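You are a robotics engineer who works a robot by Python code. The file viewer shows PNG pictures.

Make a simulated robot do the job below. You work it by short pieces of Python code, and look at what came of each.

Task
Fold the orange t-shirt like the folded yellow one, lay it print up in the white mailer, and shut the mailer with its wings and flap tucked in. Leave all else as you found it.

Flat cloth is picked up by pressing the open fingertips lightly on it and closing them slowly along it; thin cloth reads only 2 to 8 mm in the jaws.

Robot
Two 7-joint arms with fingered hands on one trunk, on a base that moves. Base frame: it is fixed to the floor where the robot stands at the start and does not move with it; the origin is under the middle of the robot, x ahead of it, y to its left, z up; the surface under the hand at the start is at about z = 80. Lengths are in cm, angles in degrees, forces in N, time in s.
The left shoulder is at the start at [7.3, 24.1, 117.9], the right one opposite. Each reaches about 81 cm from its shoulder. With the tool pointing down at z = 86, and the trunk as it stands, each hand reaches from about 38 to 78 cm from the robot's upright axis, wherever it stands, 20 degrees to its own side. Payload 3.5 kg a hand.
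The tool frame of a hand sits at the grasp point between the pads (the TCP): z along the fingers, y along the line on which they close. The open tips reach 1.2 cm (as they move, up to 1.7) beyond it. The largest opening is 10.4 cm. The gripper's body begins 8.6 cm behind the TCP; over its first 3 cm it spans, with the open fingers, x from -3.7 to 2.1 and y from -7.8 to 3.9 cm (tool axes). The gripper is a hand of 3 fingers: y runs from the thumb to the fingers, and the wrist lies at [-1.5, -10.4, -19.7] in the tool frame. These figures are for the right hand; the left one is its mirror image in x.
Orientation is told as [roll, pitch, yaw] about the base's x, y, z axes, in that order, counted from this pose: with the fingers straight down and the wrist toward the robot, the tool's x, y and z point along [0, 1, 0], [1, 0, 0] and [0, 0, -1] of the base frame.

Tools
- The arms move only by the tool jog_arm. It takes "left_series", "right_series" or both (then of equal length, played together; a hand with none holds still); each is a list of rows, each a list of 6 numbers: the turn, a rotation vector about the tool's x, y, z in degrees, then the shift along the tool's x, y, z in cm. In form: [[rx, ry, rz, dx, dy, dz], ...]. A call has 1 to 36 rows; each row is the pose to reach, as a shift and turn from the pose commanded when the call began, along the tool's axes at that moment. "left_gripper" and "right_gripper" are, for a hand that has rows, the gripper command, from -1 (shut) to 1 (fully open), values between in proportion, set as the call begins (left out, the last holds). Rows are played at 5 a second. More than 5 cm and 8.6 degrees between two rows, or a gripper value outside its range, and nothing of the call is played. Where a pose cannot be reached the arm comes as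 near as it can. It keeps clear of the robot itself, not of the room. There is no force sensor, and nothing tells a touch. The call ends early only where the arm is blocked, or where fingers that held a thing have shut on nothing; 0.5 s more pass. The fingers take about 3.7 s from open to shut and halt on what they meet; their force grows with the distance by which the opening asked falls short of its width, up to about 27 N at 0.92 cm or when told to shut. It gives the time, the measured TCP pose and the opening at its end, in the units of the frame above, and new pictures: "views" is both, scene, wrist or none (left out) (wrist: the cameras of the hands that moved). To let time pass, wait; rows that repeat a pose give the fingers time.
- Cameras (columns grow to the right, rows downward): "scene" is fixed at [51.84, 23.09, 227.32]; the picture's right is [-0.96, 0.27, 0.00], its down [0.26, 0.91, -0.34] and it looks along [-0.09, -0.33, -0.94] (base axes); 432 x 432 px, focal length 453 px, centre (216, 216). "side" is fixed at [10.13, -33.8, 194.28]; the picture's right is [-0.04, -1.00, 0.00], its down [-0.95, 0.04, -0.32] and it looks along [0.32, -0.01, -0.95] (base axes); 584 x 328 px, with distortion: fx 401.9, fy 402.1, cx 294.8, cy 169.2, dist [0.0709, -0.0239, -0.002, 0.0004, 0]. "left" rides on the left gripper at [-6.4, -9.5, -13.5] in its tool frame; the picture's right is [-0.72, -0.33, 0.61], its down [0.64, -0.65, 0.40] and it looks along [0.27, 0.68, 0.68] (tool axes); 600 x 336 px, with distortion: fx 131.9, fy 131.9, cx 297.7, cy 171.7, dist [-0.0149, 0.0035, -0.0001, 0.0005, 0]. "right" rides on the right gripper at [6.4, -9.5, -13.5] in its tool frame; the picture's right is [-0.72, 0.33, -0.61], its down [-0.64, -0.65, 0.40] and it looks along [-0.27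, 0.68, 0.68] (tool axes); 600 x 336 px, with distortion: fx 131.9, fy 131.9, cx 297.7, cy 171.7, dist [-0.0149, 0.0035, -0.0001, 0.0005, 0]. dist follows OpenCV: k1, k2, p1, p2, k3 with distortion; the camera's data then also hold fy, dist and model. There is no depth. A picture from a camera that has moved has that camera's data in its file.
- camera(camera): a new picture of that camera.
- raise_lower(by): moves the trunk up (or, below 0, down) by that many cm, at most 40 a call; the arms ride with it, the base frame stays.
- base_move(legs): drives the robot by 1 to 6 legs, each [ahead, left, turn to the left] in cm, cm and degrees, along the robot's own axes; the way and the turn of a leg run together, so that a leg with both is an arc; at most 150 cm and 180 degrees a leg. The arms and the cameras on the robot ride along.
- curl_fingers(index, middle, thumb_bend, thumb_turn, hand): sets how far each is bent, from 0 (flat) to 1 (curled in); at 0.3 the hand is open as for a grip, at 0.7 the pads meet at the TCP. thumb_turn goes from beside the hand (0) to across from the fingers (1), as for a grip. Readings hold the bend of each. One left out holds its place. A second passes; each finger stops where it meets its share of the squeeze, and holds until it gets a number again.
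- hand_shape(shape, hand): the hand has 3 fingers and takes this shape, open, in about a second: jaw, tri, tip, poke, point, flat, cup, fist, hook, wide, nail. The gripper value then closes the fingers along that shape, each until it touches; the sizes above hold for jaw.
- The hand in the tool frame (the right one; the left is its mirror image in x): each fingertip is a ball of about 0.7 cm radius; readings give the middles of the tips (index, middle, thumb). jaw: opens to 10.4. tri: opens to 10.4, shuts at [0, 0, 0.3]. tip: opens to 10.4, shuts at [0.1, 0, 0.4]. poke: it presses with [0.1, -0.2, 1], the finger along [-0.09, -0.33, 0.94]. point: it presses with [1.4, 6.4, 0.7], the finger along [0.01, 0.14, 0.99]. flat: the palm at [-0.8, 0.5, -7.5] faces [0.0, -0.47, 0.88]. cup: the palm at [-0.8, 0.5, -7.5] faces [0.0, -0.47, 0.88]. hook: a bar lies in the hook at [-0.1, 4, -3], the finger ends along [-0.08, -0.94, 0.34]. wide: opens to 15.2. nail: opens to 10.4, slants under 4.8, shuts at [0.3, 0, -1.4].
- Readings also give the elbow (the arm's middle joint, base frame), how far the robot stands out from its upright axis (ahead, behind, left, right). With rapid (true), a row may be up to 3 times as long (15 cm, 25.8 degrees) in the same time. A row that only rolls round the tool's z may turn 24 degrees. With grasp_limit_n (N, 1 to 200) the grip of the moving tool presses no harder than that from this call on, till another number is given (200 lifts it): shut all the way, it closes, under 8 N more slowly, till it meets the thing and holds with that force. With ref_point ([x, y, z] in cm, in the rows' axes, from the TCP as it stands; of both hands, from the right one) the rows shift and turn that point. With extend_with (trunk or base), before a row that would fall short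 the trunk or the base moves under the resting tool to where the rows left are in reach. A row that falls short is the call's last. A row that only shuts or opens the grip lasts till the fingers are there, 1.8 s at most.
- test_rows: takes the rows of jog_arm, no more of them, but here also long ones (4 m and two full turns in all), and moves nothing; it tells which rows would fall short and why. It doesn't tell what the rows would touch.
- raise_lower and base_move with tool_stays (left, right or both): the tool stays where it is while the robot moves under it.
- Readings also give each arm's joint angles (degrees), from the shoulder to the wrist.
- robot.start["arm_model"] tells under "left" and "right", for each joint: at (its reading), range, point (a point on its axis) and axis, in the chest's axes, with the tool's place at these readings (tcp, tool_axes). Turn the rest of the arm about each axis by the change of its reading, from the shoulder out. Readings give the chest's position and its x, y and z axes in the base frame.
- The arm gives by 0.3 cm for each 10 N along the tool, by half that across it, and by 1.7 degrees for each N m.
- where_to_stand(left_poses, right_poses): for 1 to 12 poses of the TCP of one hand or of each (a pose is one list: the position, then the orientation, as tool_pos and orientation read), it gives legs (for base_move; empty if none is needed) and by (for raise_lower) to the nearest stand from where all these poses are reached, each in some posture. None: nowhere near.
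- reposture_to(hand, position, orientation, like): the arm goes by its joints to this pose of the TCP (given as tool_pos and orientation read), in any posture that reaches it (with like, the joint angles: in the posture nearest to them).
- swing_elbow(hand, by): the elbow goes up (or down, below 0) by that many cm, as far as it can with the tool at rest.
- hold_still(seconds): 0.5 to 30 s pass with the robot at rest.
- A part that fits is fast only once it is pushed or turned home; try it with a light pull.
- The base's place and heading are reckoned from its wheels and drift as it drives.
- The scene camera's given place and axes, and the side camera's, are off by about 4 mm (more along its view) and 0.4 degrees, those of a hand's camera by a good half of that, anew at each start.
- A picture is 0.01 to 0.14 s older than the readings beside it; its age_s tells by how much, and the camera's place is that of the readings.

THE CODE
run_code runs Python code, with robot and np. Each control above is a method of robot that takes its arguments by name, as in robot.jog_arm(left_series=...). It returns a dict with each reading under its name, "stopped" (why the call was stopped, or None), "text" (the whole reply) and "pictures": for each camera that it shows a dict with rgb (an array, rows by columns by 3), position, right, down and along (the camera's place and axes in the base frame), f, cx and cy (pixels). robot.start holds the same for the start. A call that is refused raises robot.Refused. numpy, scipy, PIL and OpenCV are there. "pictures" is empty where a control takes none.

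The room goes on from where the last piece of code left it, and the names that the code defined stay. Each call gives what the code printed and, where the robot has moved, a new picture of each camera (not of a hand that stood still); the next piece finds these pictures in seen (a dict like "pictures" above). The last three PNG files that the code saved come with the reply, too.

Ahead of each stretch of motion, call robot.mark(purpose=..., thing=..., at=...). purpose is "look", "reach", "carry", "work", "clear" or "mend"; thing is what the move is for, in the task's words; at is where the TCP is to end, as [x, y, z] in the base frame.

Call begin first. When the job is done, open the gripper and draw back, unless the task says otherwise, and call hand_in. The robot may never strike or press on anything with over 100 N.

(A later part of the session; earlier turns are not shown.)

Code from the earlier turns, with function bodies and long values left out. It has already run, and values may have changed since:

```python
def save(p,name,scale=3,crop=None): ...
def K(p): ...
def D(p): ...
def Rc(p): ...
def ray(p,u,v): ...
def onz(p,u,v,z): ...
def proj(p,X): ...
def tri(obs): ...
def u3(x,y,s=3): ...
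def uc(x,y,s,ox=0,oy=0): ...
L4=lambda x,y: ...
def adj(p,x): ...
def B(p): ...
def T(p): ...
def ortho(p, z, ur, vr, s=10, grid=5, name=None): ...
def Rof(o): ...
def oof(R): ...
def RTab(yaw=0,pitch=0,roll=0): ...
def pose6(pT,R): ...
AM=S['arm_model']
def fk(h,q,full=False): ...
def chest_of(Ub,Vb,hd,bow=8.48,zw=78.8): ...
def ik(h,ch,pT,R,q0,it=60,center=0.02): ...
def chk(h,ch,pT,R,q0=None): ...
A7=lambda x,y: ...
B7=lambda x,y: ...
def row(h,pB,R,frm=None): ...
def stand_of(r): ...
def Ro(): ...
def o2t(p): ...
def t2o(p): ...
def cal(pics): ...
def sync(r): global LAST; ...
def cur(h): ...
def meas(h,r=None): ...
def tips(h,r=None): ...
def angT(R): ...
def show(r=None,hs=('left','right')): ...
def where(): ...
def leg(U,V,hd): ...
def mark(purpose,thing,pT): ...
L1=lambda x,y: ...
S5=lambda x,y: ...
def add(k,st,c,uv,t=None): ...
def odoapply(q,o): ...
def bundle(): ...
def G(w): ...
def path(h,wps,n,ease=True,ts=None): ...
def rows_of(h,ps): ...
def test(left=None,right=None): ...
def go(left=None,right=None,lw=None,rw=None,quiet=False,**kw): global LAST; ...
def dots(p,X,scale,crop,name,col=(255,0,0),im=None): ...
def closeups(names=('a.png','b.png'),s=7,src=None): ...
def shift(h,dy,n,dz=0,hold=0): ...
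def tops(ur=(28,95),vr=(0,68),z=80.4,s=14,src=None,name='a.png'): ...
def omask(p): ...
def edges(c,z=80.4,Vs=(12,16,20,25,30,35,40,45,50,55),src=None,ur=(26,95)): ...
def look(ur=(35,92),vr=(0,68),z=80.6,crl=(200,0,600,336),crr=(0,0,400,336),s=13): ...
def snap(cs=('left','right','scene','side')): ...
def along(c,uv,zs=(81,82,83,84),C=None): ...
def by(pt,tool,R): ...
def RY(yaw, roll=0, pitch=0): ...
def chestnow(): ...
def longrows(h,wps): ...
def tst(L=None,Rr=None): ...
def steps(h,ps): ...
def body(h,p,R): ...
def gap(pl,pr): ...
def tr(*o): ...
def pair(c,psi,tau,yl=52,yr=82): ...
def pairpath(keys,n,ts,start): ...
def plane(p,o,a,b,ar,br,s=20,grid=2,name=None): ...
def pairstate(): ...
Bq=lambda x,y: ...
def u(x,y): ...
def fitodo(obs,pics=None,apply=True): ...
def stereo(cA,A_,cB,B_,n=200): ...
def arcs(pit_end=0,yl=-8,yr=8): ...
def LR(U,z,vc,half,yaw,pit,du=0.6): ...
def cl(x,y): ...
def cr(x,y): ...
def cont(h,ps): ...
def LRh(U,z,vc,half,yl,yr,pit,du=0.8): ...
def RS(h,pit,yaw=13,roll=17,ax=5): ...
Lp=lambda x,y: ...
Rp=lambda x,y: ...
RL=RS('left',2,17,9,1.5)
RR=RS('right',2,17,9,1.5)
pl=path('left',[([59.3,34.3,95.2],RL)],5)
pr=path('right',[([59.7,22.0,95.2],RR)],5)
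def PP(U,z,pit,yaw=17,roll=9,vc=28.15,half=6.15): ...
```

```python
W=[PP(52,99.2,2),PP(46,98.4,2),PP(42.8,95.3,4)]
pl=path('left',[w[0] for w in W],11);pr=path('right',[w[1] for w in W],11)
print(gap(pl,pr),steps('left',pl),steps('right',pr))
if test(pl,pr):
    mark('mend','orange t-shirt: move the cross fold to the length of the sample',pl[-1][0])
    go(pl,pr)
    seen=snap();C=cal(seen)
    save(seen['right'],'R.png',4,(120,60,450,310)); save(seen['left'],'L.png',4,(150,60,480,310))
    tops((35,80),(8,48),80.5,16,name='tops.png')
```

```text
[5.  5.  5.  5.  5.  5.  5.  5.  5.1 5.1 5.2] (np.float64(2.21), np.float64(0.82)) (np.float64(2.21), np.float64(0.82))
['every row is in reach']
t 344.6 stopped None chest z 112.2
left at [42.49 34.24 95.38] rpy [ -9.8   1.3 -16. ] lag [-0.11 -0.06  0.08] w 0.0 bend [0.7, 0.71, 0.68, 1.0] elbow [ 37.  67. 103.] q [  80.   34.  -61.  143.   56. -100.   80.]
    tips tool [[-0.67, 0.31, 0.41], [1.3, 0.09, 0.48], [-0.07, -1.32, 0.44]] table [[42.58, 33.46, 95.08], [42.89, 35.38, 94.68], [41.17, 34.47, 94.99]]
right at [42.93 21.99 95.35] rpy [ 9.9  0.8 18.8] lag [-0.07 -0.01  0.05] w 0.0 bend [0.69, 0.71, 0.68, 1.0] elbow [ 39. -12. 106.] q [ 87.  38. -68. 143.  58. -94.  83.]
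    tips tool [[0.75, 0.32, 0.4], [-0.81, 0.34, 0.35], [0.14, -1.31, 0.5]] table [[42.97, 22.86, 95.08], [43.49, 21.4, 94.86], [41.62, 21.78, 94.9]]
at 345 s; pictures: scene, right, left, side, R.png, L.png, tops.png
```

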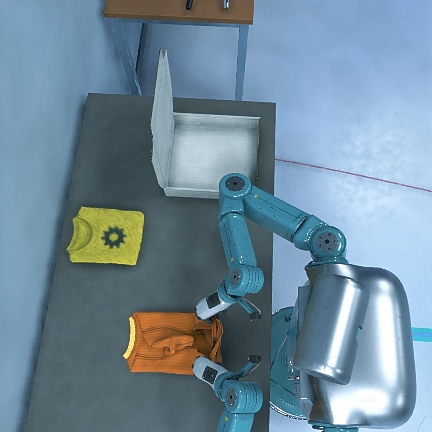

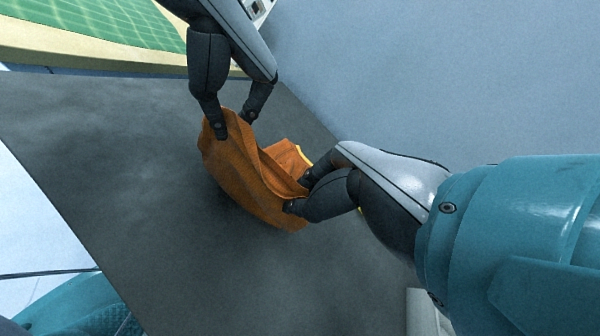

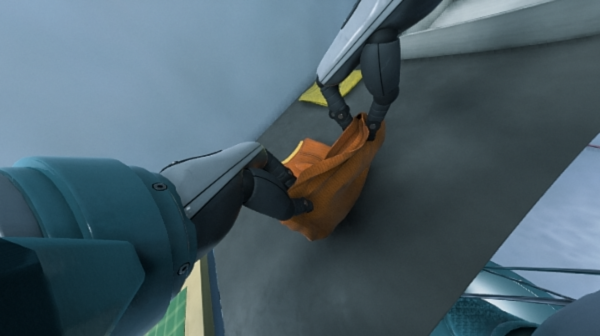

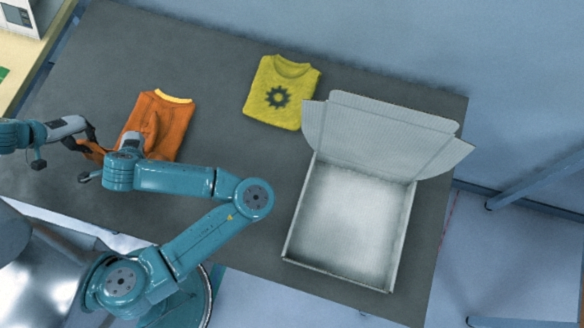

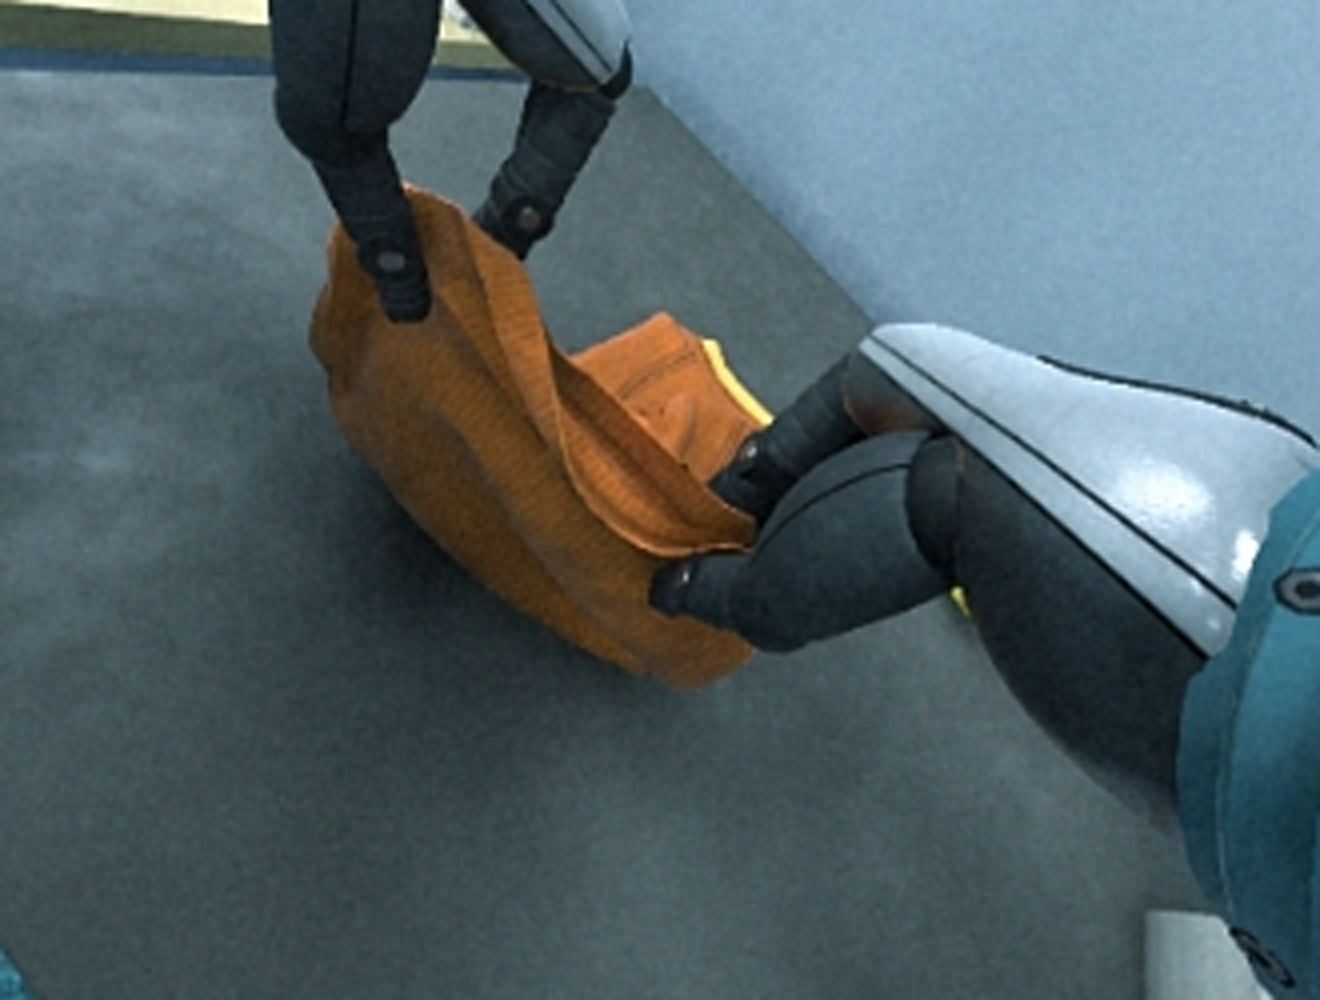

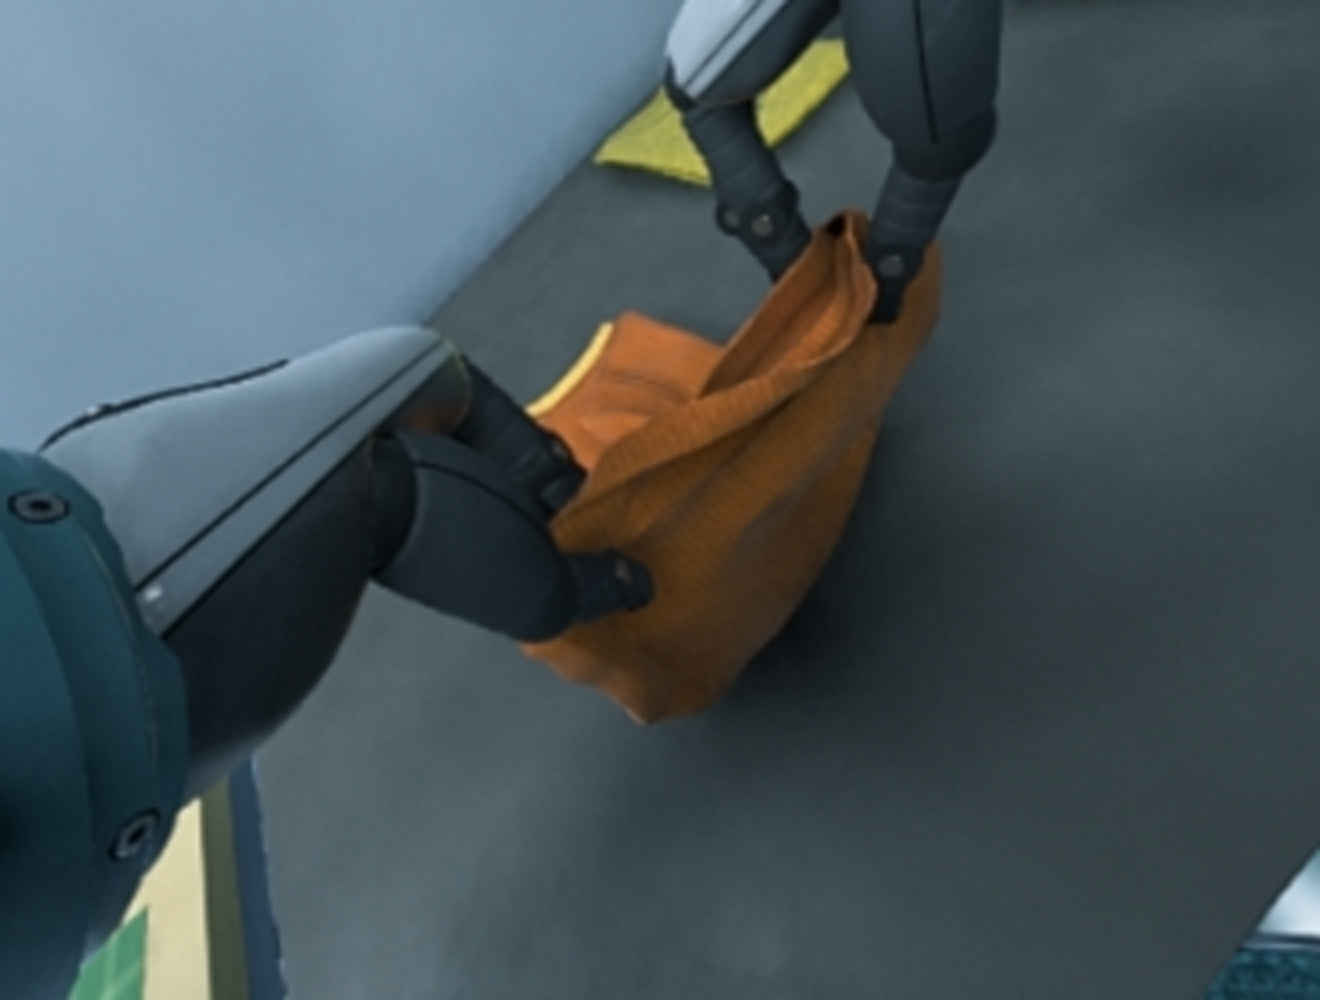

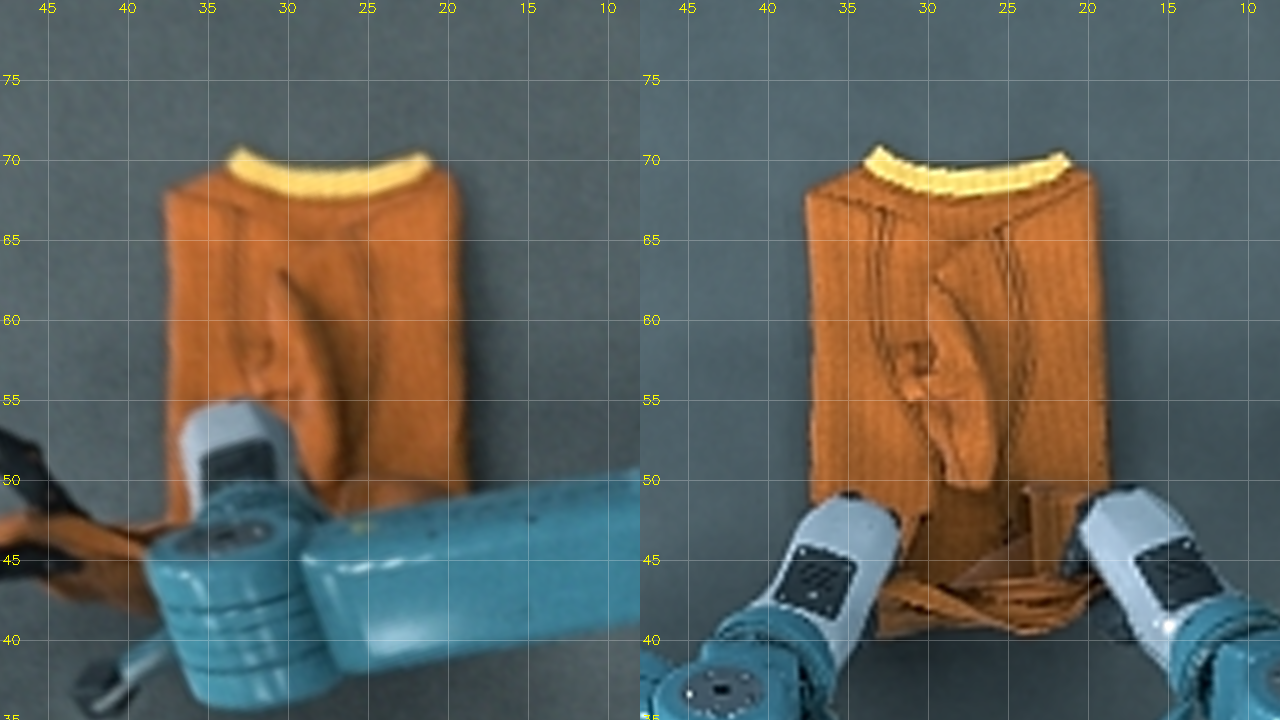

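```python
W=[PP(48,95.8,4),PP(55,93.6,8),PP(60.3,88,12),PP(62.4,83.6,14,vc=28.3),PP(62.6,82.6,14,vc=28.3)]
pl=path('left',[w[0] for w in W],16);pr=path('right',[w[1] for w in W],16)
print(gap(pl,pr),steps('left',pl),steps('right',pr))
if test(pl,pr):
    mark('work','orange t-shirt hem: fold up to the shoulders',pl[-1][0])
    go(pl,pr)
    seen=snap();C=cal(seen)
    save(seen['right'],'R.png',4,(120,60,450,310)); save(seen['left'],'L.png',4,(150,60,480,310))
    tops((35,80),(8,48),81,16,name='tops.png')
```

```text
[5.2 5.2 5.2 5.2 5.2 5.2 5.3 5.4 5.4 5.5 5.5 5.6 5.6 5.6 5.6 5.6] (np.float64(2.08), np.float64(1.43)) (np.float64(2.08), np.float64(1.43))
['every row is in reach']
t 348.4 stopped None chest z 112.23
left at [62.31 34.43 82.66] rpy [-12.6  10.6 -17.7] lag [-0.09 -0.02  0.06] w 0.0 bend [0.7, 0.71, 0.68, 1.0] elbow [ 38.  62. 100.] q [ 74.  24. -65.  84.  57. -72.  40.]
    tips tool [[-0.67, 0.31, 0.41], [1.3, 0.09, 0.48], [-0.07, -1.32, 0.44]] table [[62.33, 33.64, 82.35], [62.61, 35.55, 81.9], [60.95, 34.69, 82.5]]
right at [62.83 22.19 82.66] rpy [13. 10. 21.] lag [0.03 0.04 0.06] w 0.0 bend [0.69, 0.71, 0.68, 1.0] elbow [ 40.  -7. 102.] q [ 80.  27. -73.  85.  63. -66.  41.]
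    tips tool [[0.75, 0.32, 0.4], [-0.81, 0.34, 0.35], [0.14, -1.31, 0.5]] table [[62.8, 23.05, 82.39], [63.31, 21.61, 82.09], [61.47, 21.93, 82.44]]
at 349 s; pictures: scene, right, left, side, R.png, L.png, tops.png
```

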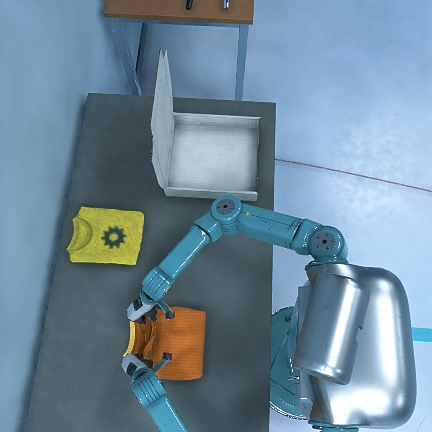

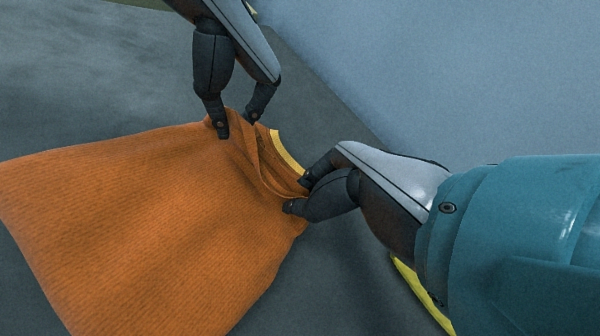

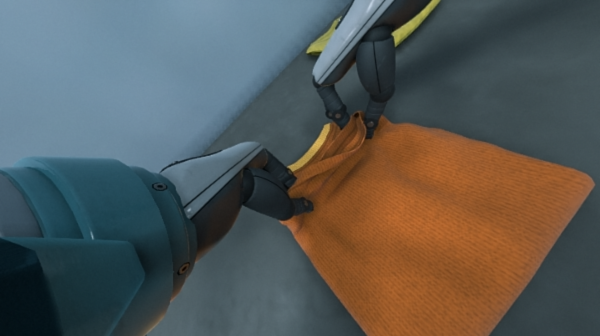

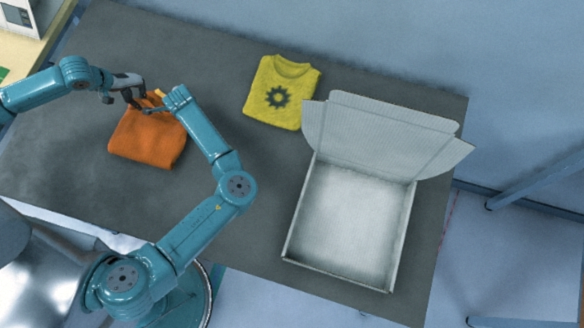

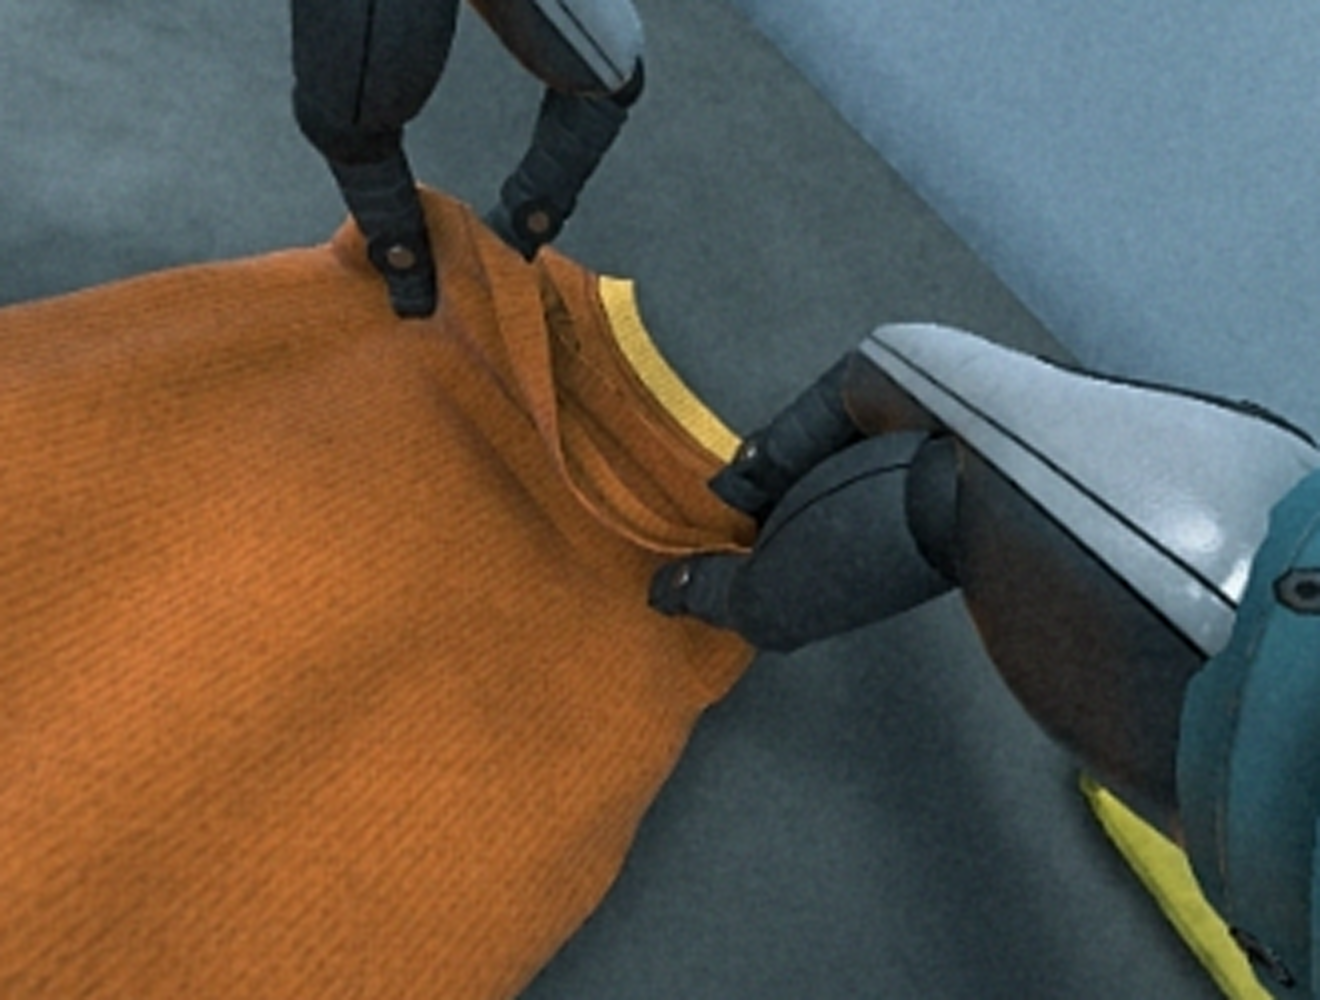

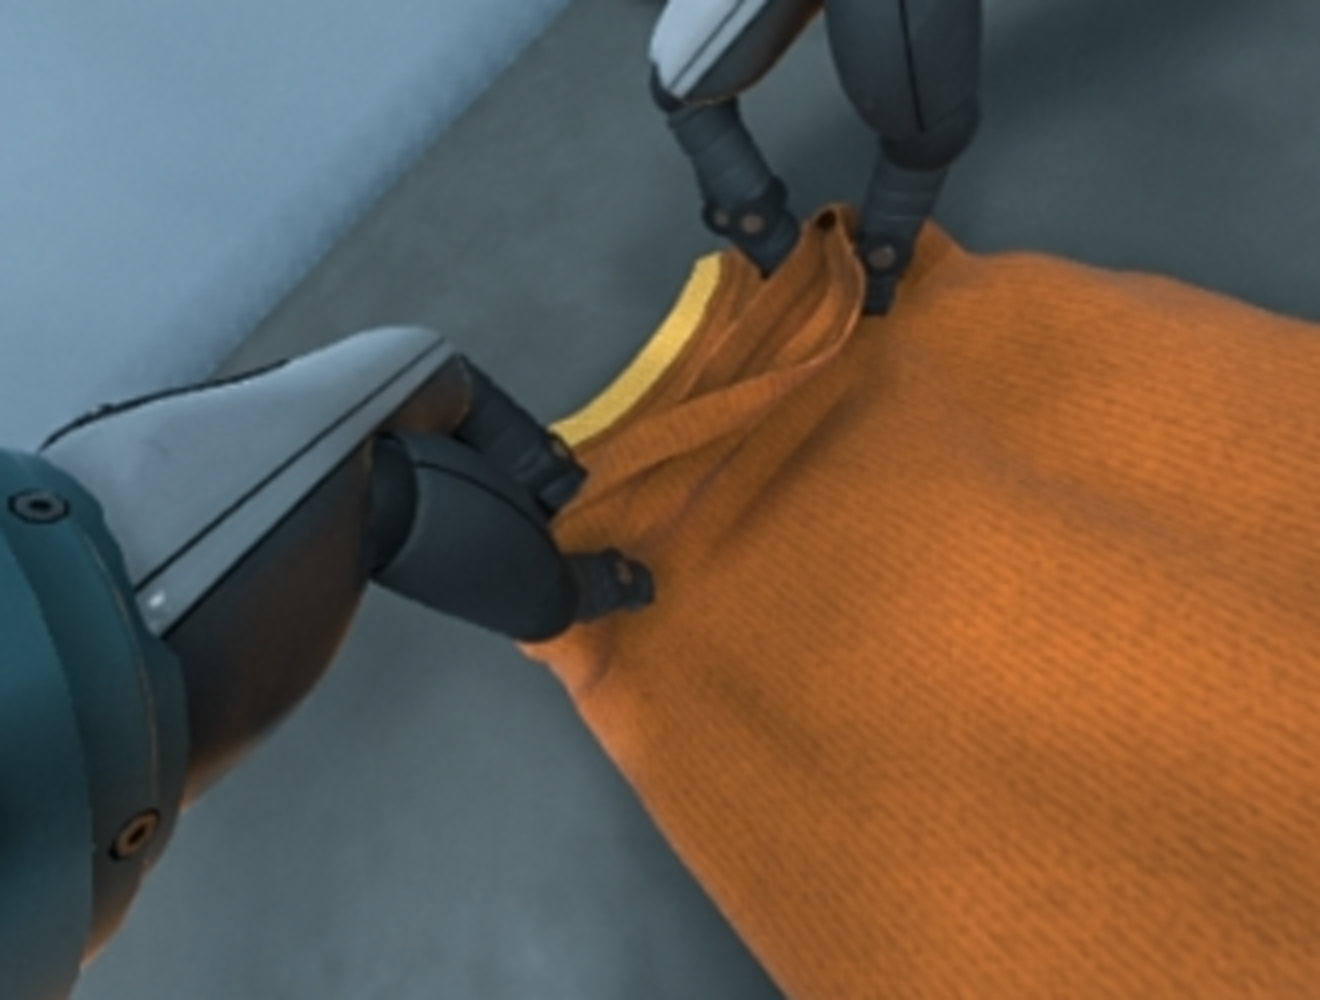

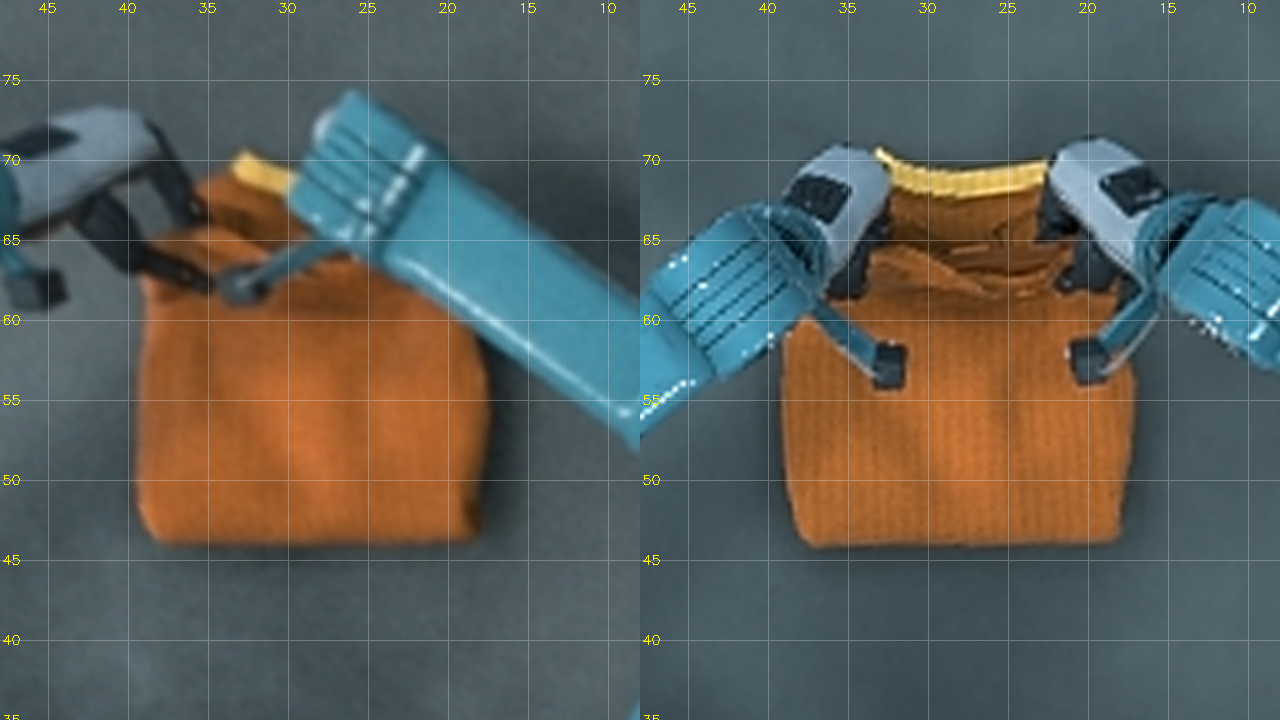

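```python
pl0,Rl0=cur('left');pr0,Rr0=cur('right')
RL=RY(-86,-12,6);RR=RY(88,12,6)
Lw=[(pl0+[1.0,-0.2,0.35],Rl0),(pl0+[2.8,-0.3,2.8],RS('left',9,20,9,1.5)),([65,36,87.5],RY(-45,-10,7)),([63.5,37.8,87],RL)]
Rw=[(pr0+[1.0,0.2,0.35],Rr0),(pr0+[2.8,0.3,2.8],RS('right',9,20,9,1.5)),([65.3,20.5,87.5],RY(47,10,7)),([63.7,18.7,87],RR)]
ts=np.array([3.5,7,12,18.])
pl=path('left',Lw,18,ts=ts,ease=False);pr=path('right',Rw,18,ts=ts,ease=False)
print(gap(pl,pr),steps('left',pl),steps('right',pr))
if test(pl,pr) and max(steps('left',pl)[1],steps('right',pr)[1])<8.6:
    mark('reach','orange t-shirt side edges at the shoulders',pl[-1][0])
    go(pl,pr,5.0,5.0)
    seen=snap();C=cal(seen)
    save(seen['right'],'R.png',4,(120,60,450,310)); save(seen['left'],'L.png',4,(150,60,480,310))
    tops((35,80),(8,48),81,16,name='tops.png')
```

```text
[ 5.5  5.4  5.3  5.2  5.3  5.5  6.   6.8  7.2  7.6  8.2  8.6  8.9  9.2  9.6  9.9 10.4 10.9] (np.float64(1.08), np.float64(7.59)) (np.float64(1.08), np.float64(7.68))
['every row is in reach']
t 352.9 stopped None chest z 112.28
left at [63.42 37.78 87.16] rpy [ -6.7 -11.6 -86. ] lag [-0.08 -0.02  0.16] w 4.98 bend [0.51, 0.51, 0.52, 1.0] elbow [ 40.  61. 102.] q [ 78.  20. -52.  54. 100. -81. -62.]
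    tips tool [[-0.59, 3.27, 0.44], [1.07, 3.18, 0.4], [-0.07, -3.35, 0.27]] table [[63.01, 34.46, 87.46], [64.66, 34.63, 87.29], [63.1, 40.99, 86.23]]
right at [63.66 18.67 87.12] rpy [  6.3 -11.8  88.1] lag [-0.04 -0.03  0.12] w 5.07 bend [0.51, 0.51, 0.51, 1.0] elbow [ 41.  -6. 102.] q [ 79.  24. -58.  57. 106. -78. -62.]
    tips tool [[0.53, 3.36, 0.47], [-1.08, 3.16, 0.43], [-0.02, -3.31, 0.28]] table [[63.2, 22.06, 87.41], [64.79, 21.84, 87.23], [63.54, 15.49, 86.17]]
at 353 s; pictures: scene, right, left, side, R.png, L.png, tops.png
```

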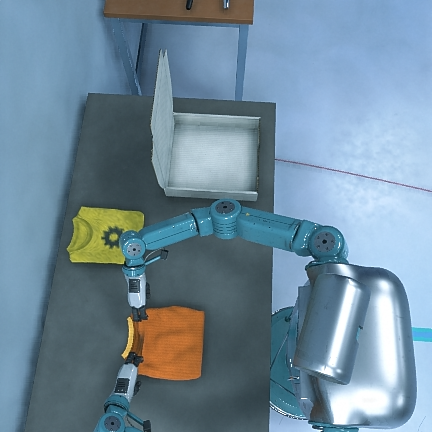

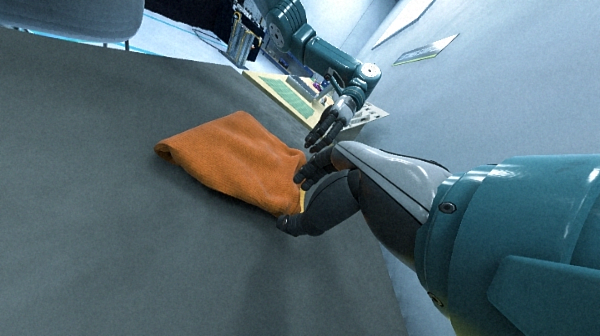

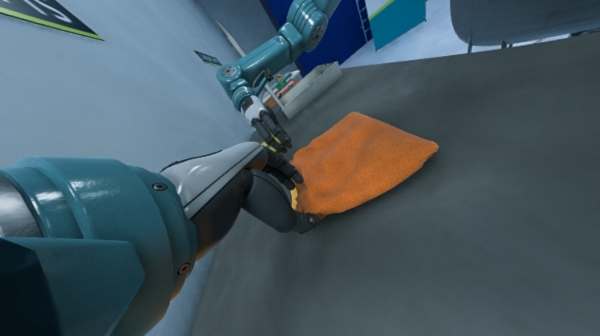

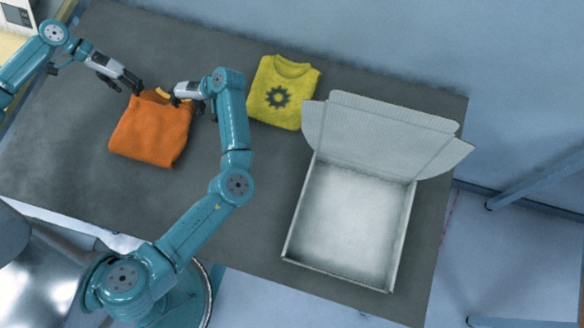

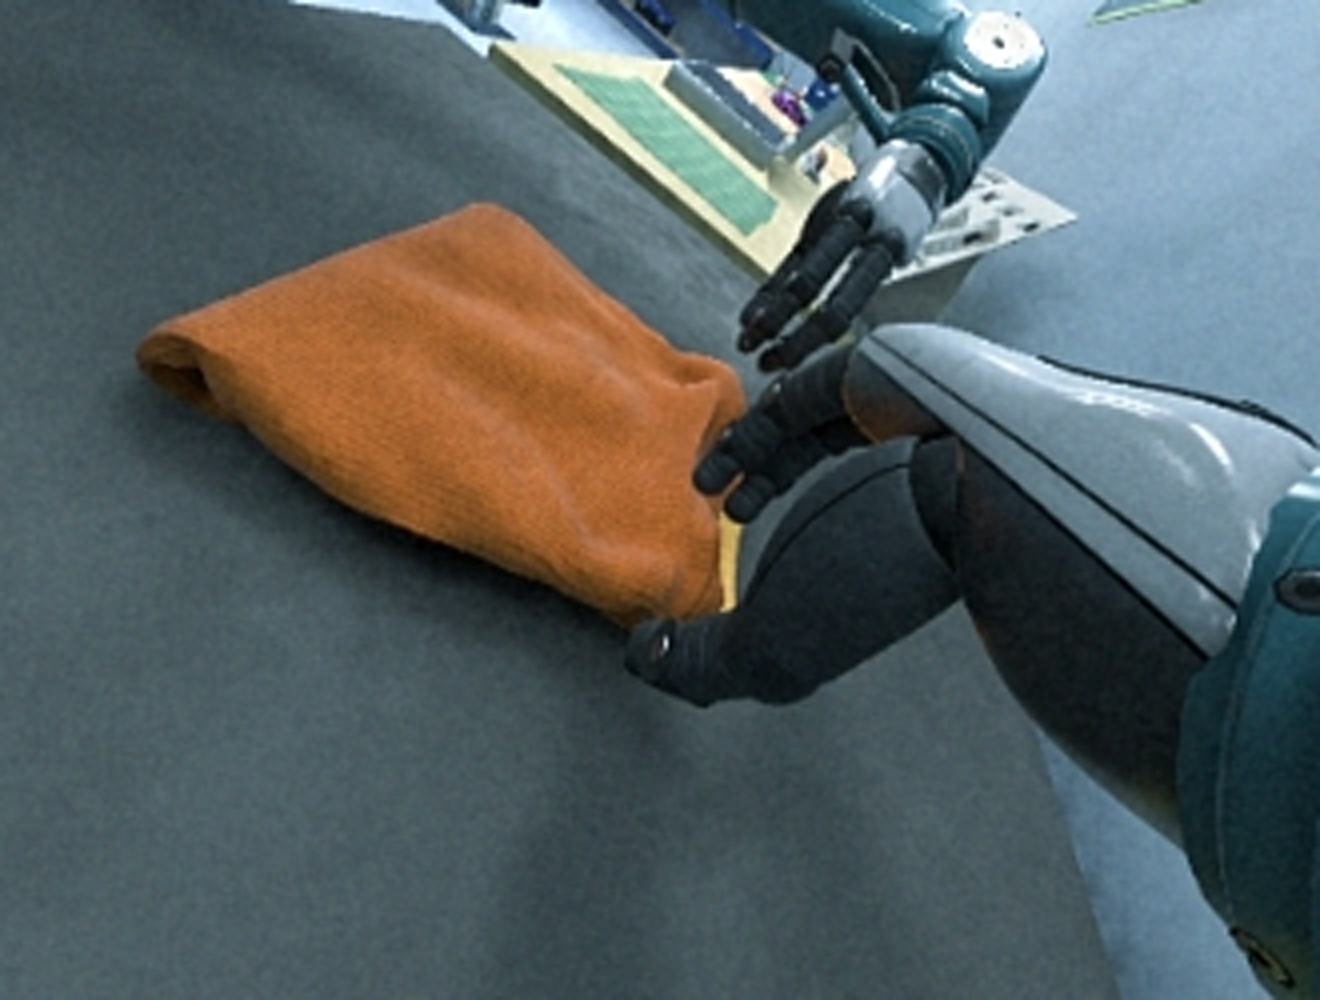

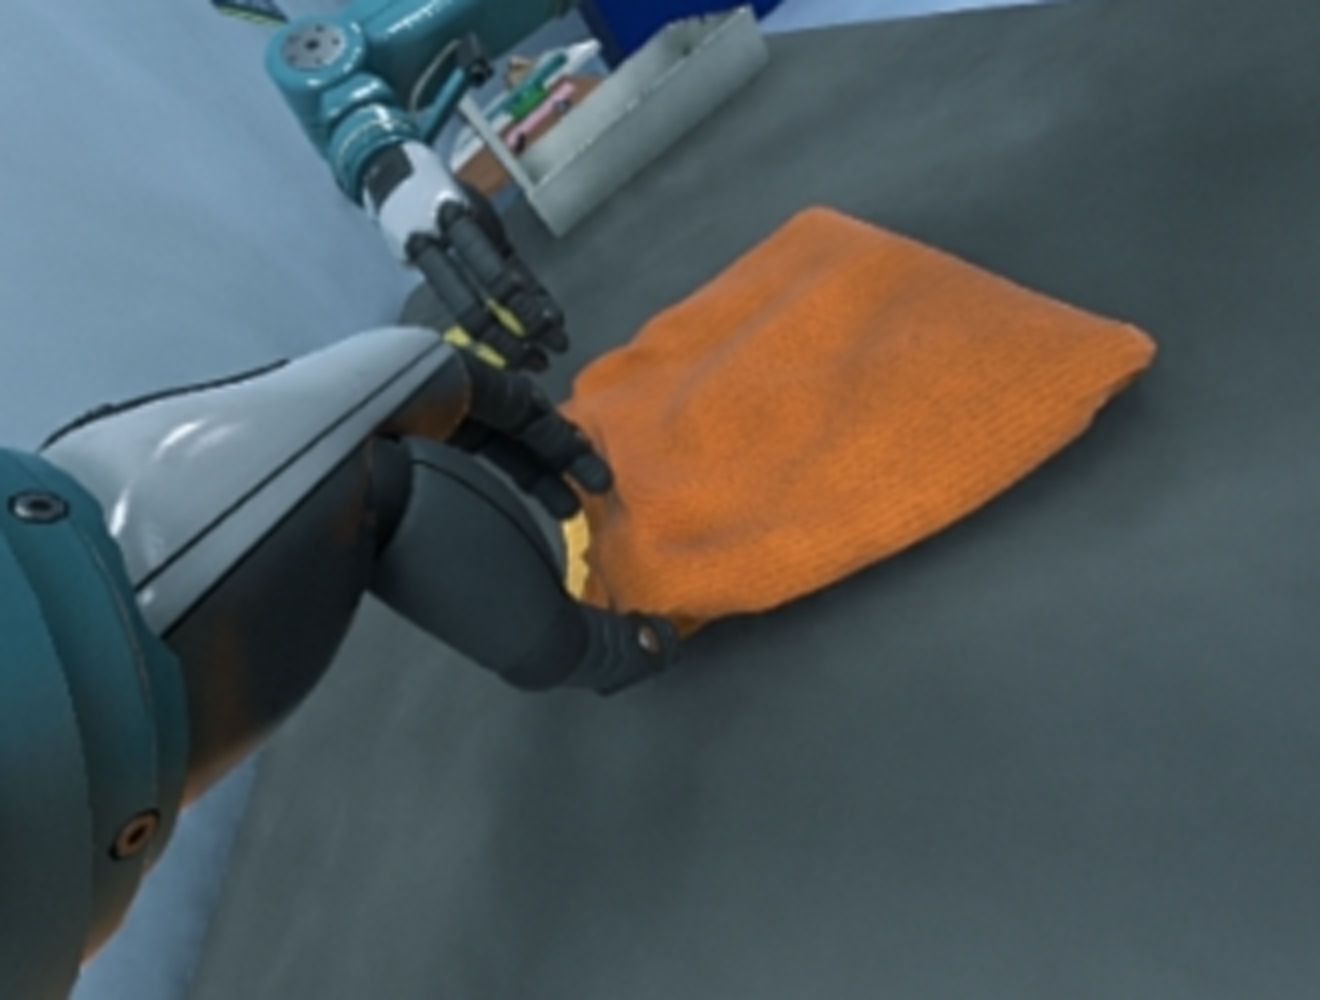

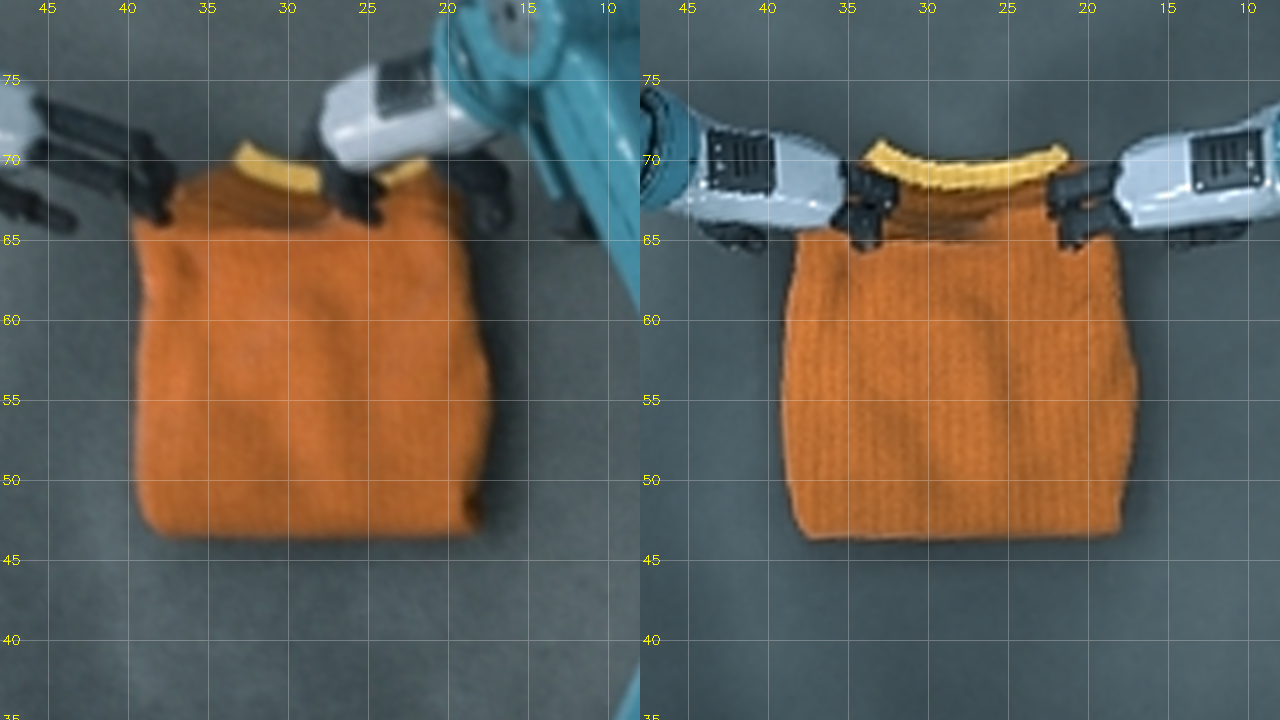

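```python
def SC(h,pit,roll,yaw=88,ax=1): return RY(ax-yaw,-roll,pit) if h=='left' else RY(ax+yaw,roll,pit)
FL=np.array([64.4,34.9,81.72]);FR=np.array([64.8,21.8,81.72])
yv=3.1
gl=by(FL,[0.25,yv-0.05,0.4],SC('left',4,9.5));gr=by(FR,[-0.25,yv-0.05,0.4],SC('right',4,9.5))
print((gl[0]+T(gl[1]@np.array([0,-yv,.3]))).round(2),(gr[0]+T(gr[1]@np.array([0,-yv,.3]))).round(2))
pl=path('left',[gl],5);pr=path('right',[gr],5)
print(gap(pl,pr),steps('left',pl),steps('right',pr))
if test(pl,pr):
    mark('reach','orange t-shirt side edges at the shoulders',gl[0])
    go(pl,pr,4.6,4.6)
    seen=snap();C=cal(seen)
    save(seen['right'],'R.png',6,(180,110,400,280)); save(seen['left'],'L.png',6,(200,110,420,280))
    tops((35,80),(8,48),81,16,name='tops.png')
```

```text
[63.84 40.97 80.85] [64.45 15.72 80.83]
[10.8 10.8 10.8 10.7 10.6] (np.float64(1.34), np.float64(0.82)) (np.float64(1.35), np.float64(0.82))
['every row is in reach']
t 354.4 stopped None chest z 112.29
left at [63.92 37.91 81.77] rpy [ -4.5  -9.4 -86.9] lag [-0.09 -0.05  0.13] w 4.65 bend [0.52, 0.52, 0.52, 1.0] elbow [ 39.  59. 100.] q [ 74.  18. -53.  49.  97. -78. -69.]
    tips tool [[-0.59, 3.03, 0.38], [1.09, 2.96, 0.45], [0.04, -3.13, 0.38]] table [[63.47, 34.84, 81.94], [65.14, 34.97, 81.73], [63.77, 40.94, 80.88]]
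right at [64.5  18.75 81.78] rpy [ 4.1 -9.5 89. ] lag [-0.02  0.02  0.15] w 4.65 bend [0.53, 0.53, 0.52, 1.0] elbow [ 41.  -4. 101.] q [ 76.  20. -59.  50. 103. -75. -70.]
    tips tool [[0.62, 2.96, 0.42], [-1.05, 2.88, 0.41], [-0.11, -3.12, 0.27]] table [[63.91, 21.74, 81.9], [65.57, 21.65, 81.78], [64.54, 15.72, 80.99]]
at 355 s; pictures: scene, right, left, side, R.png, L.png, tops.png
```

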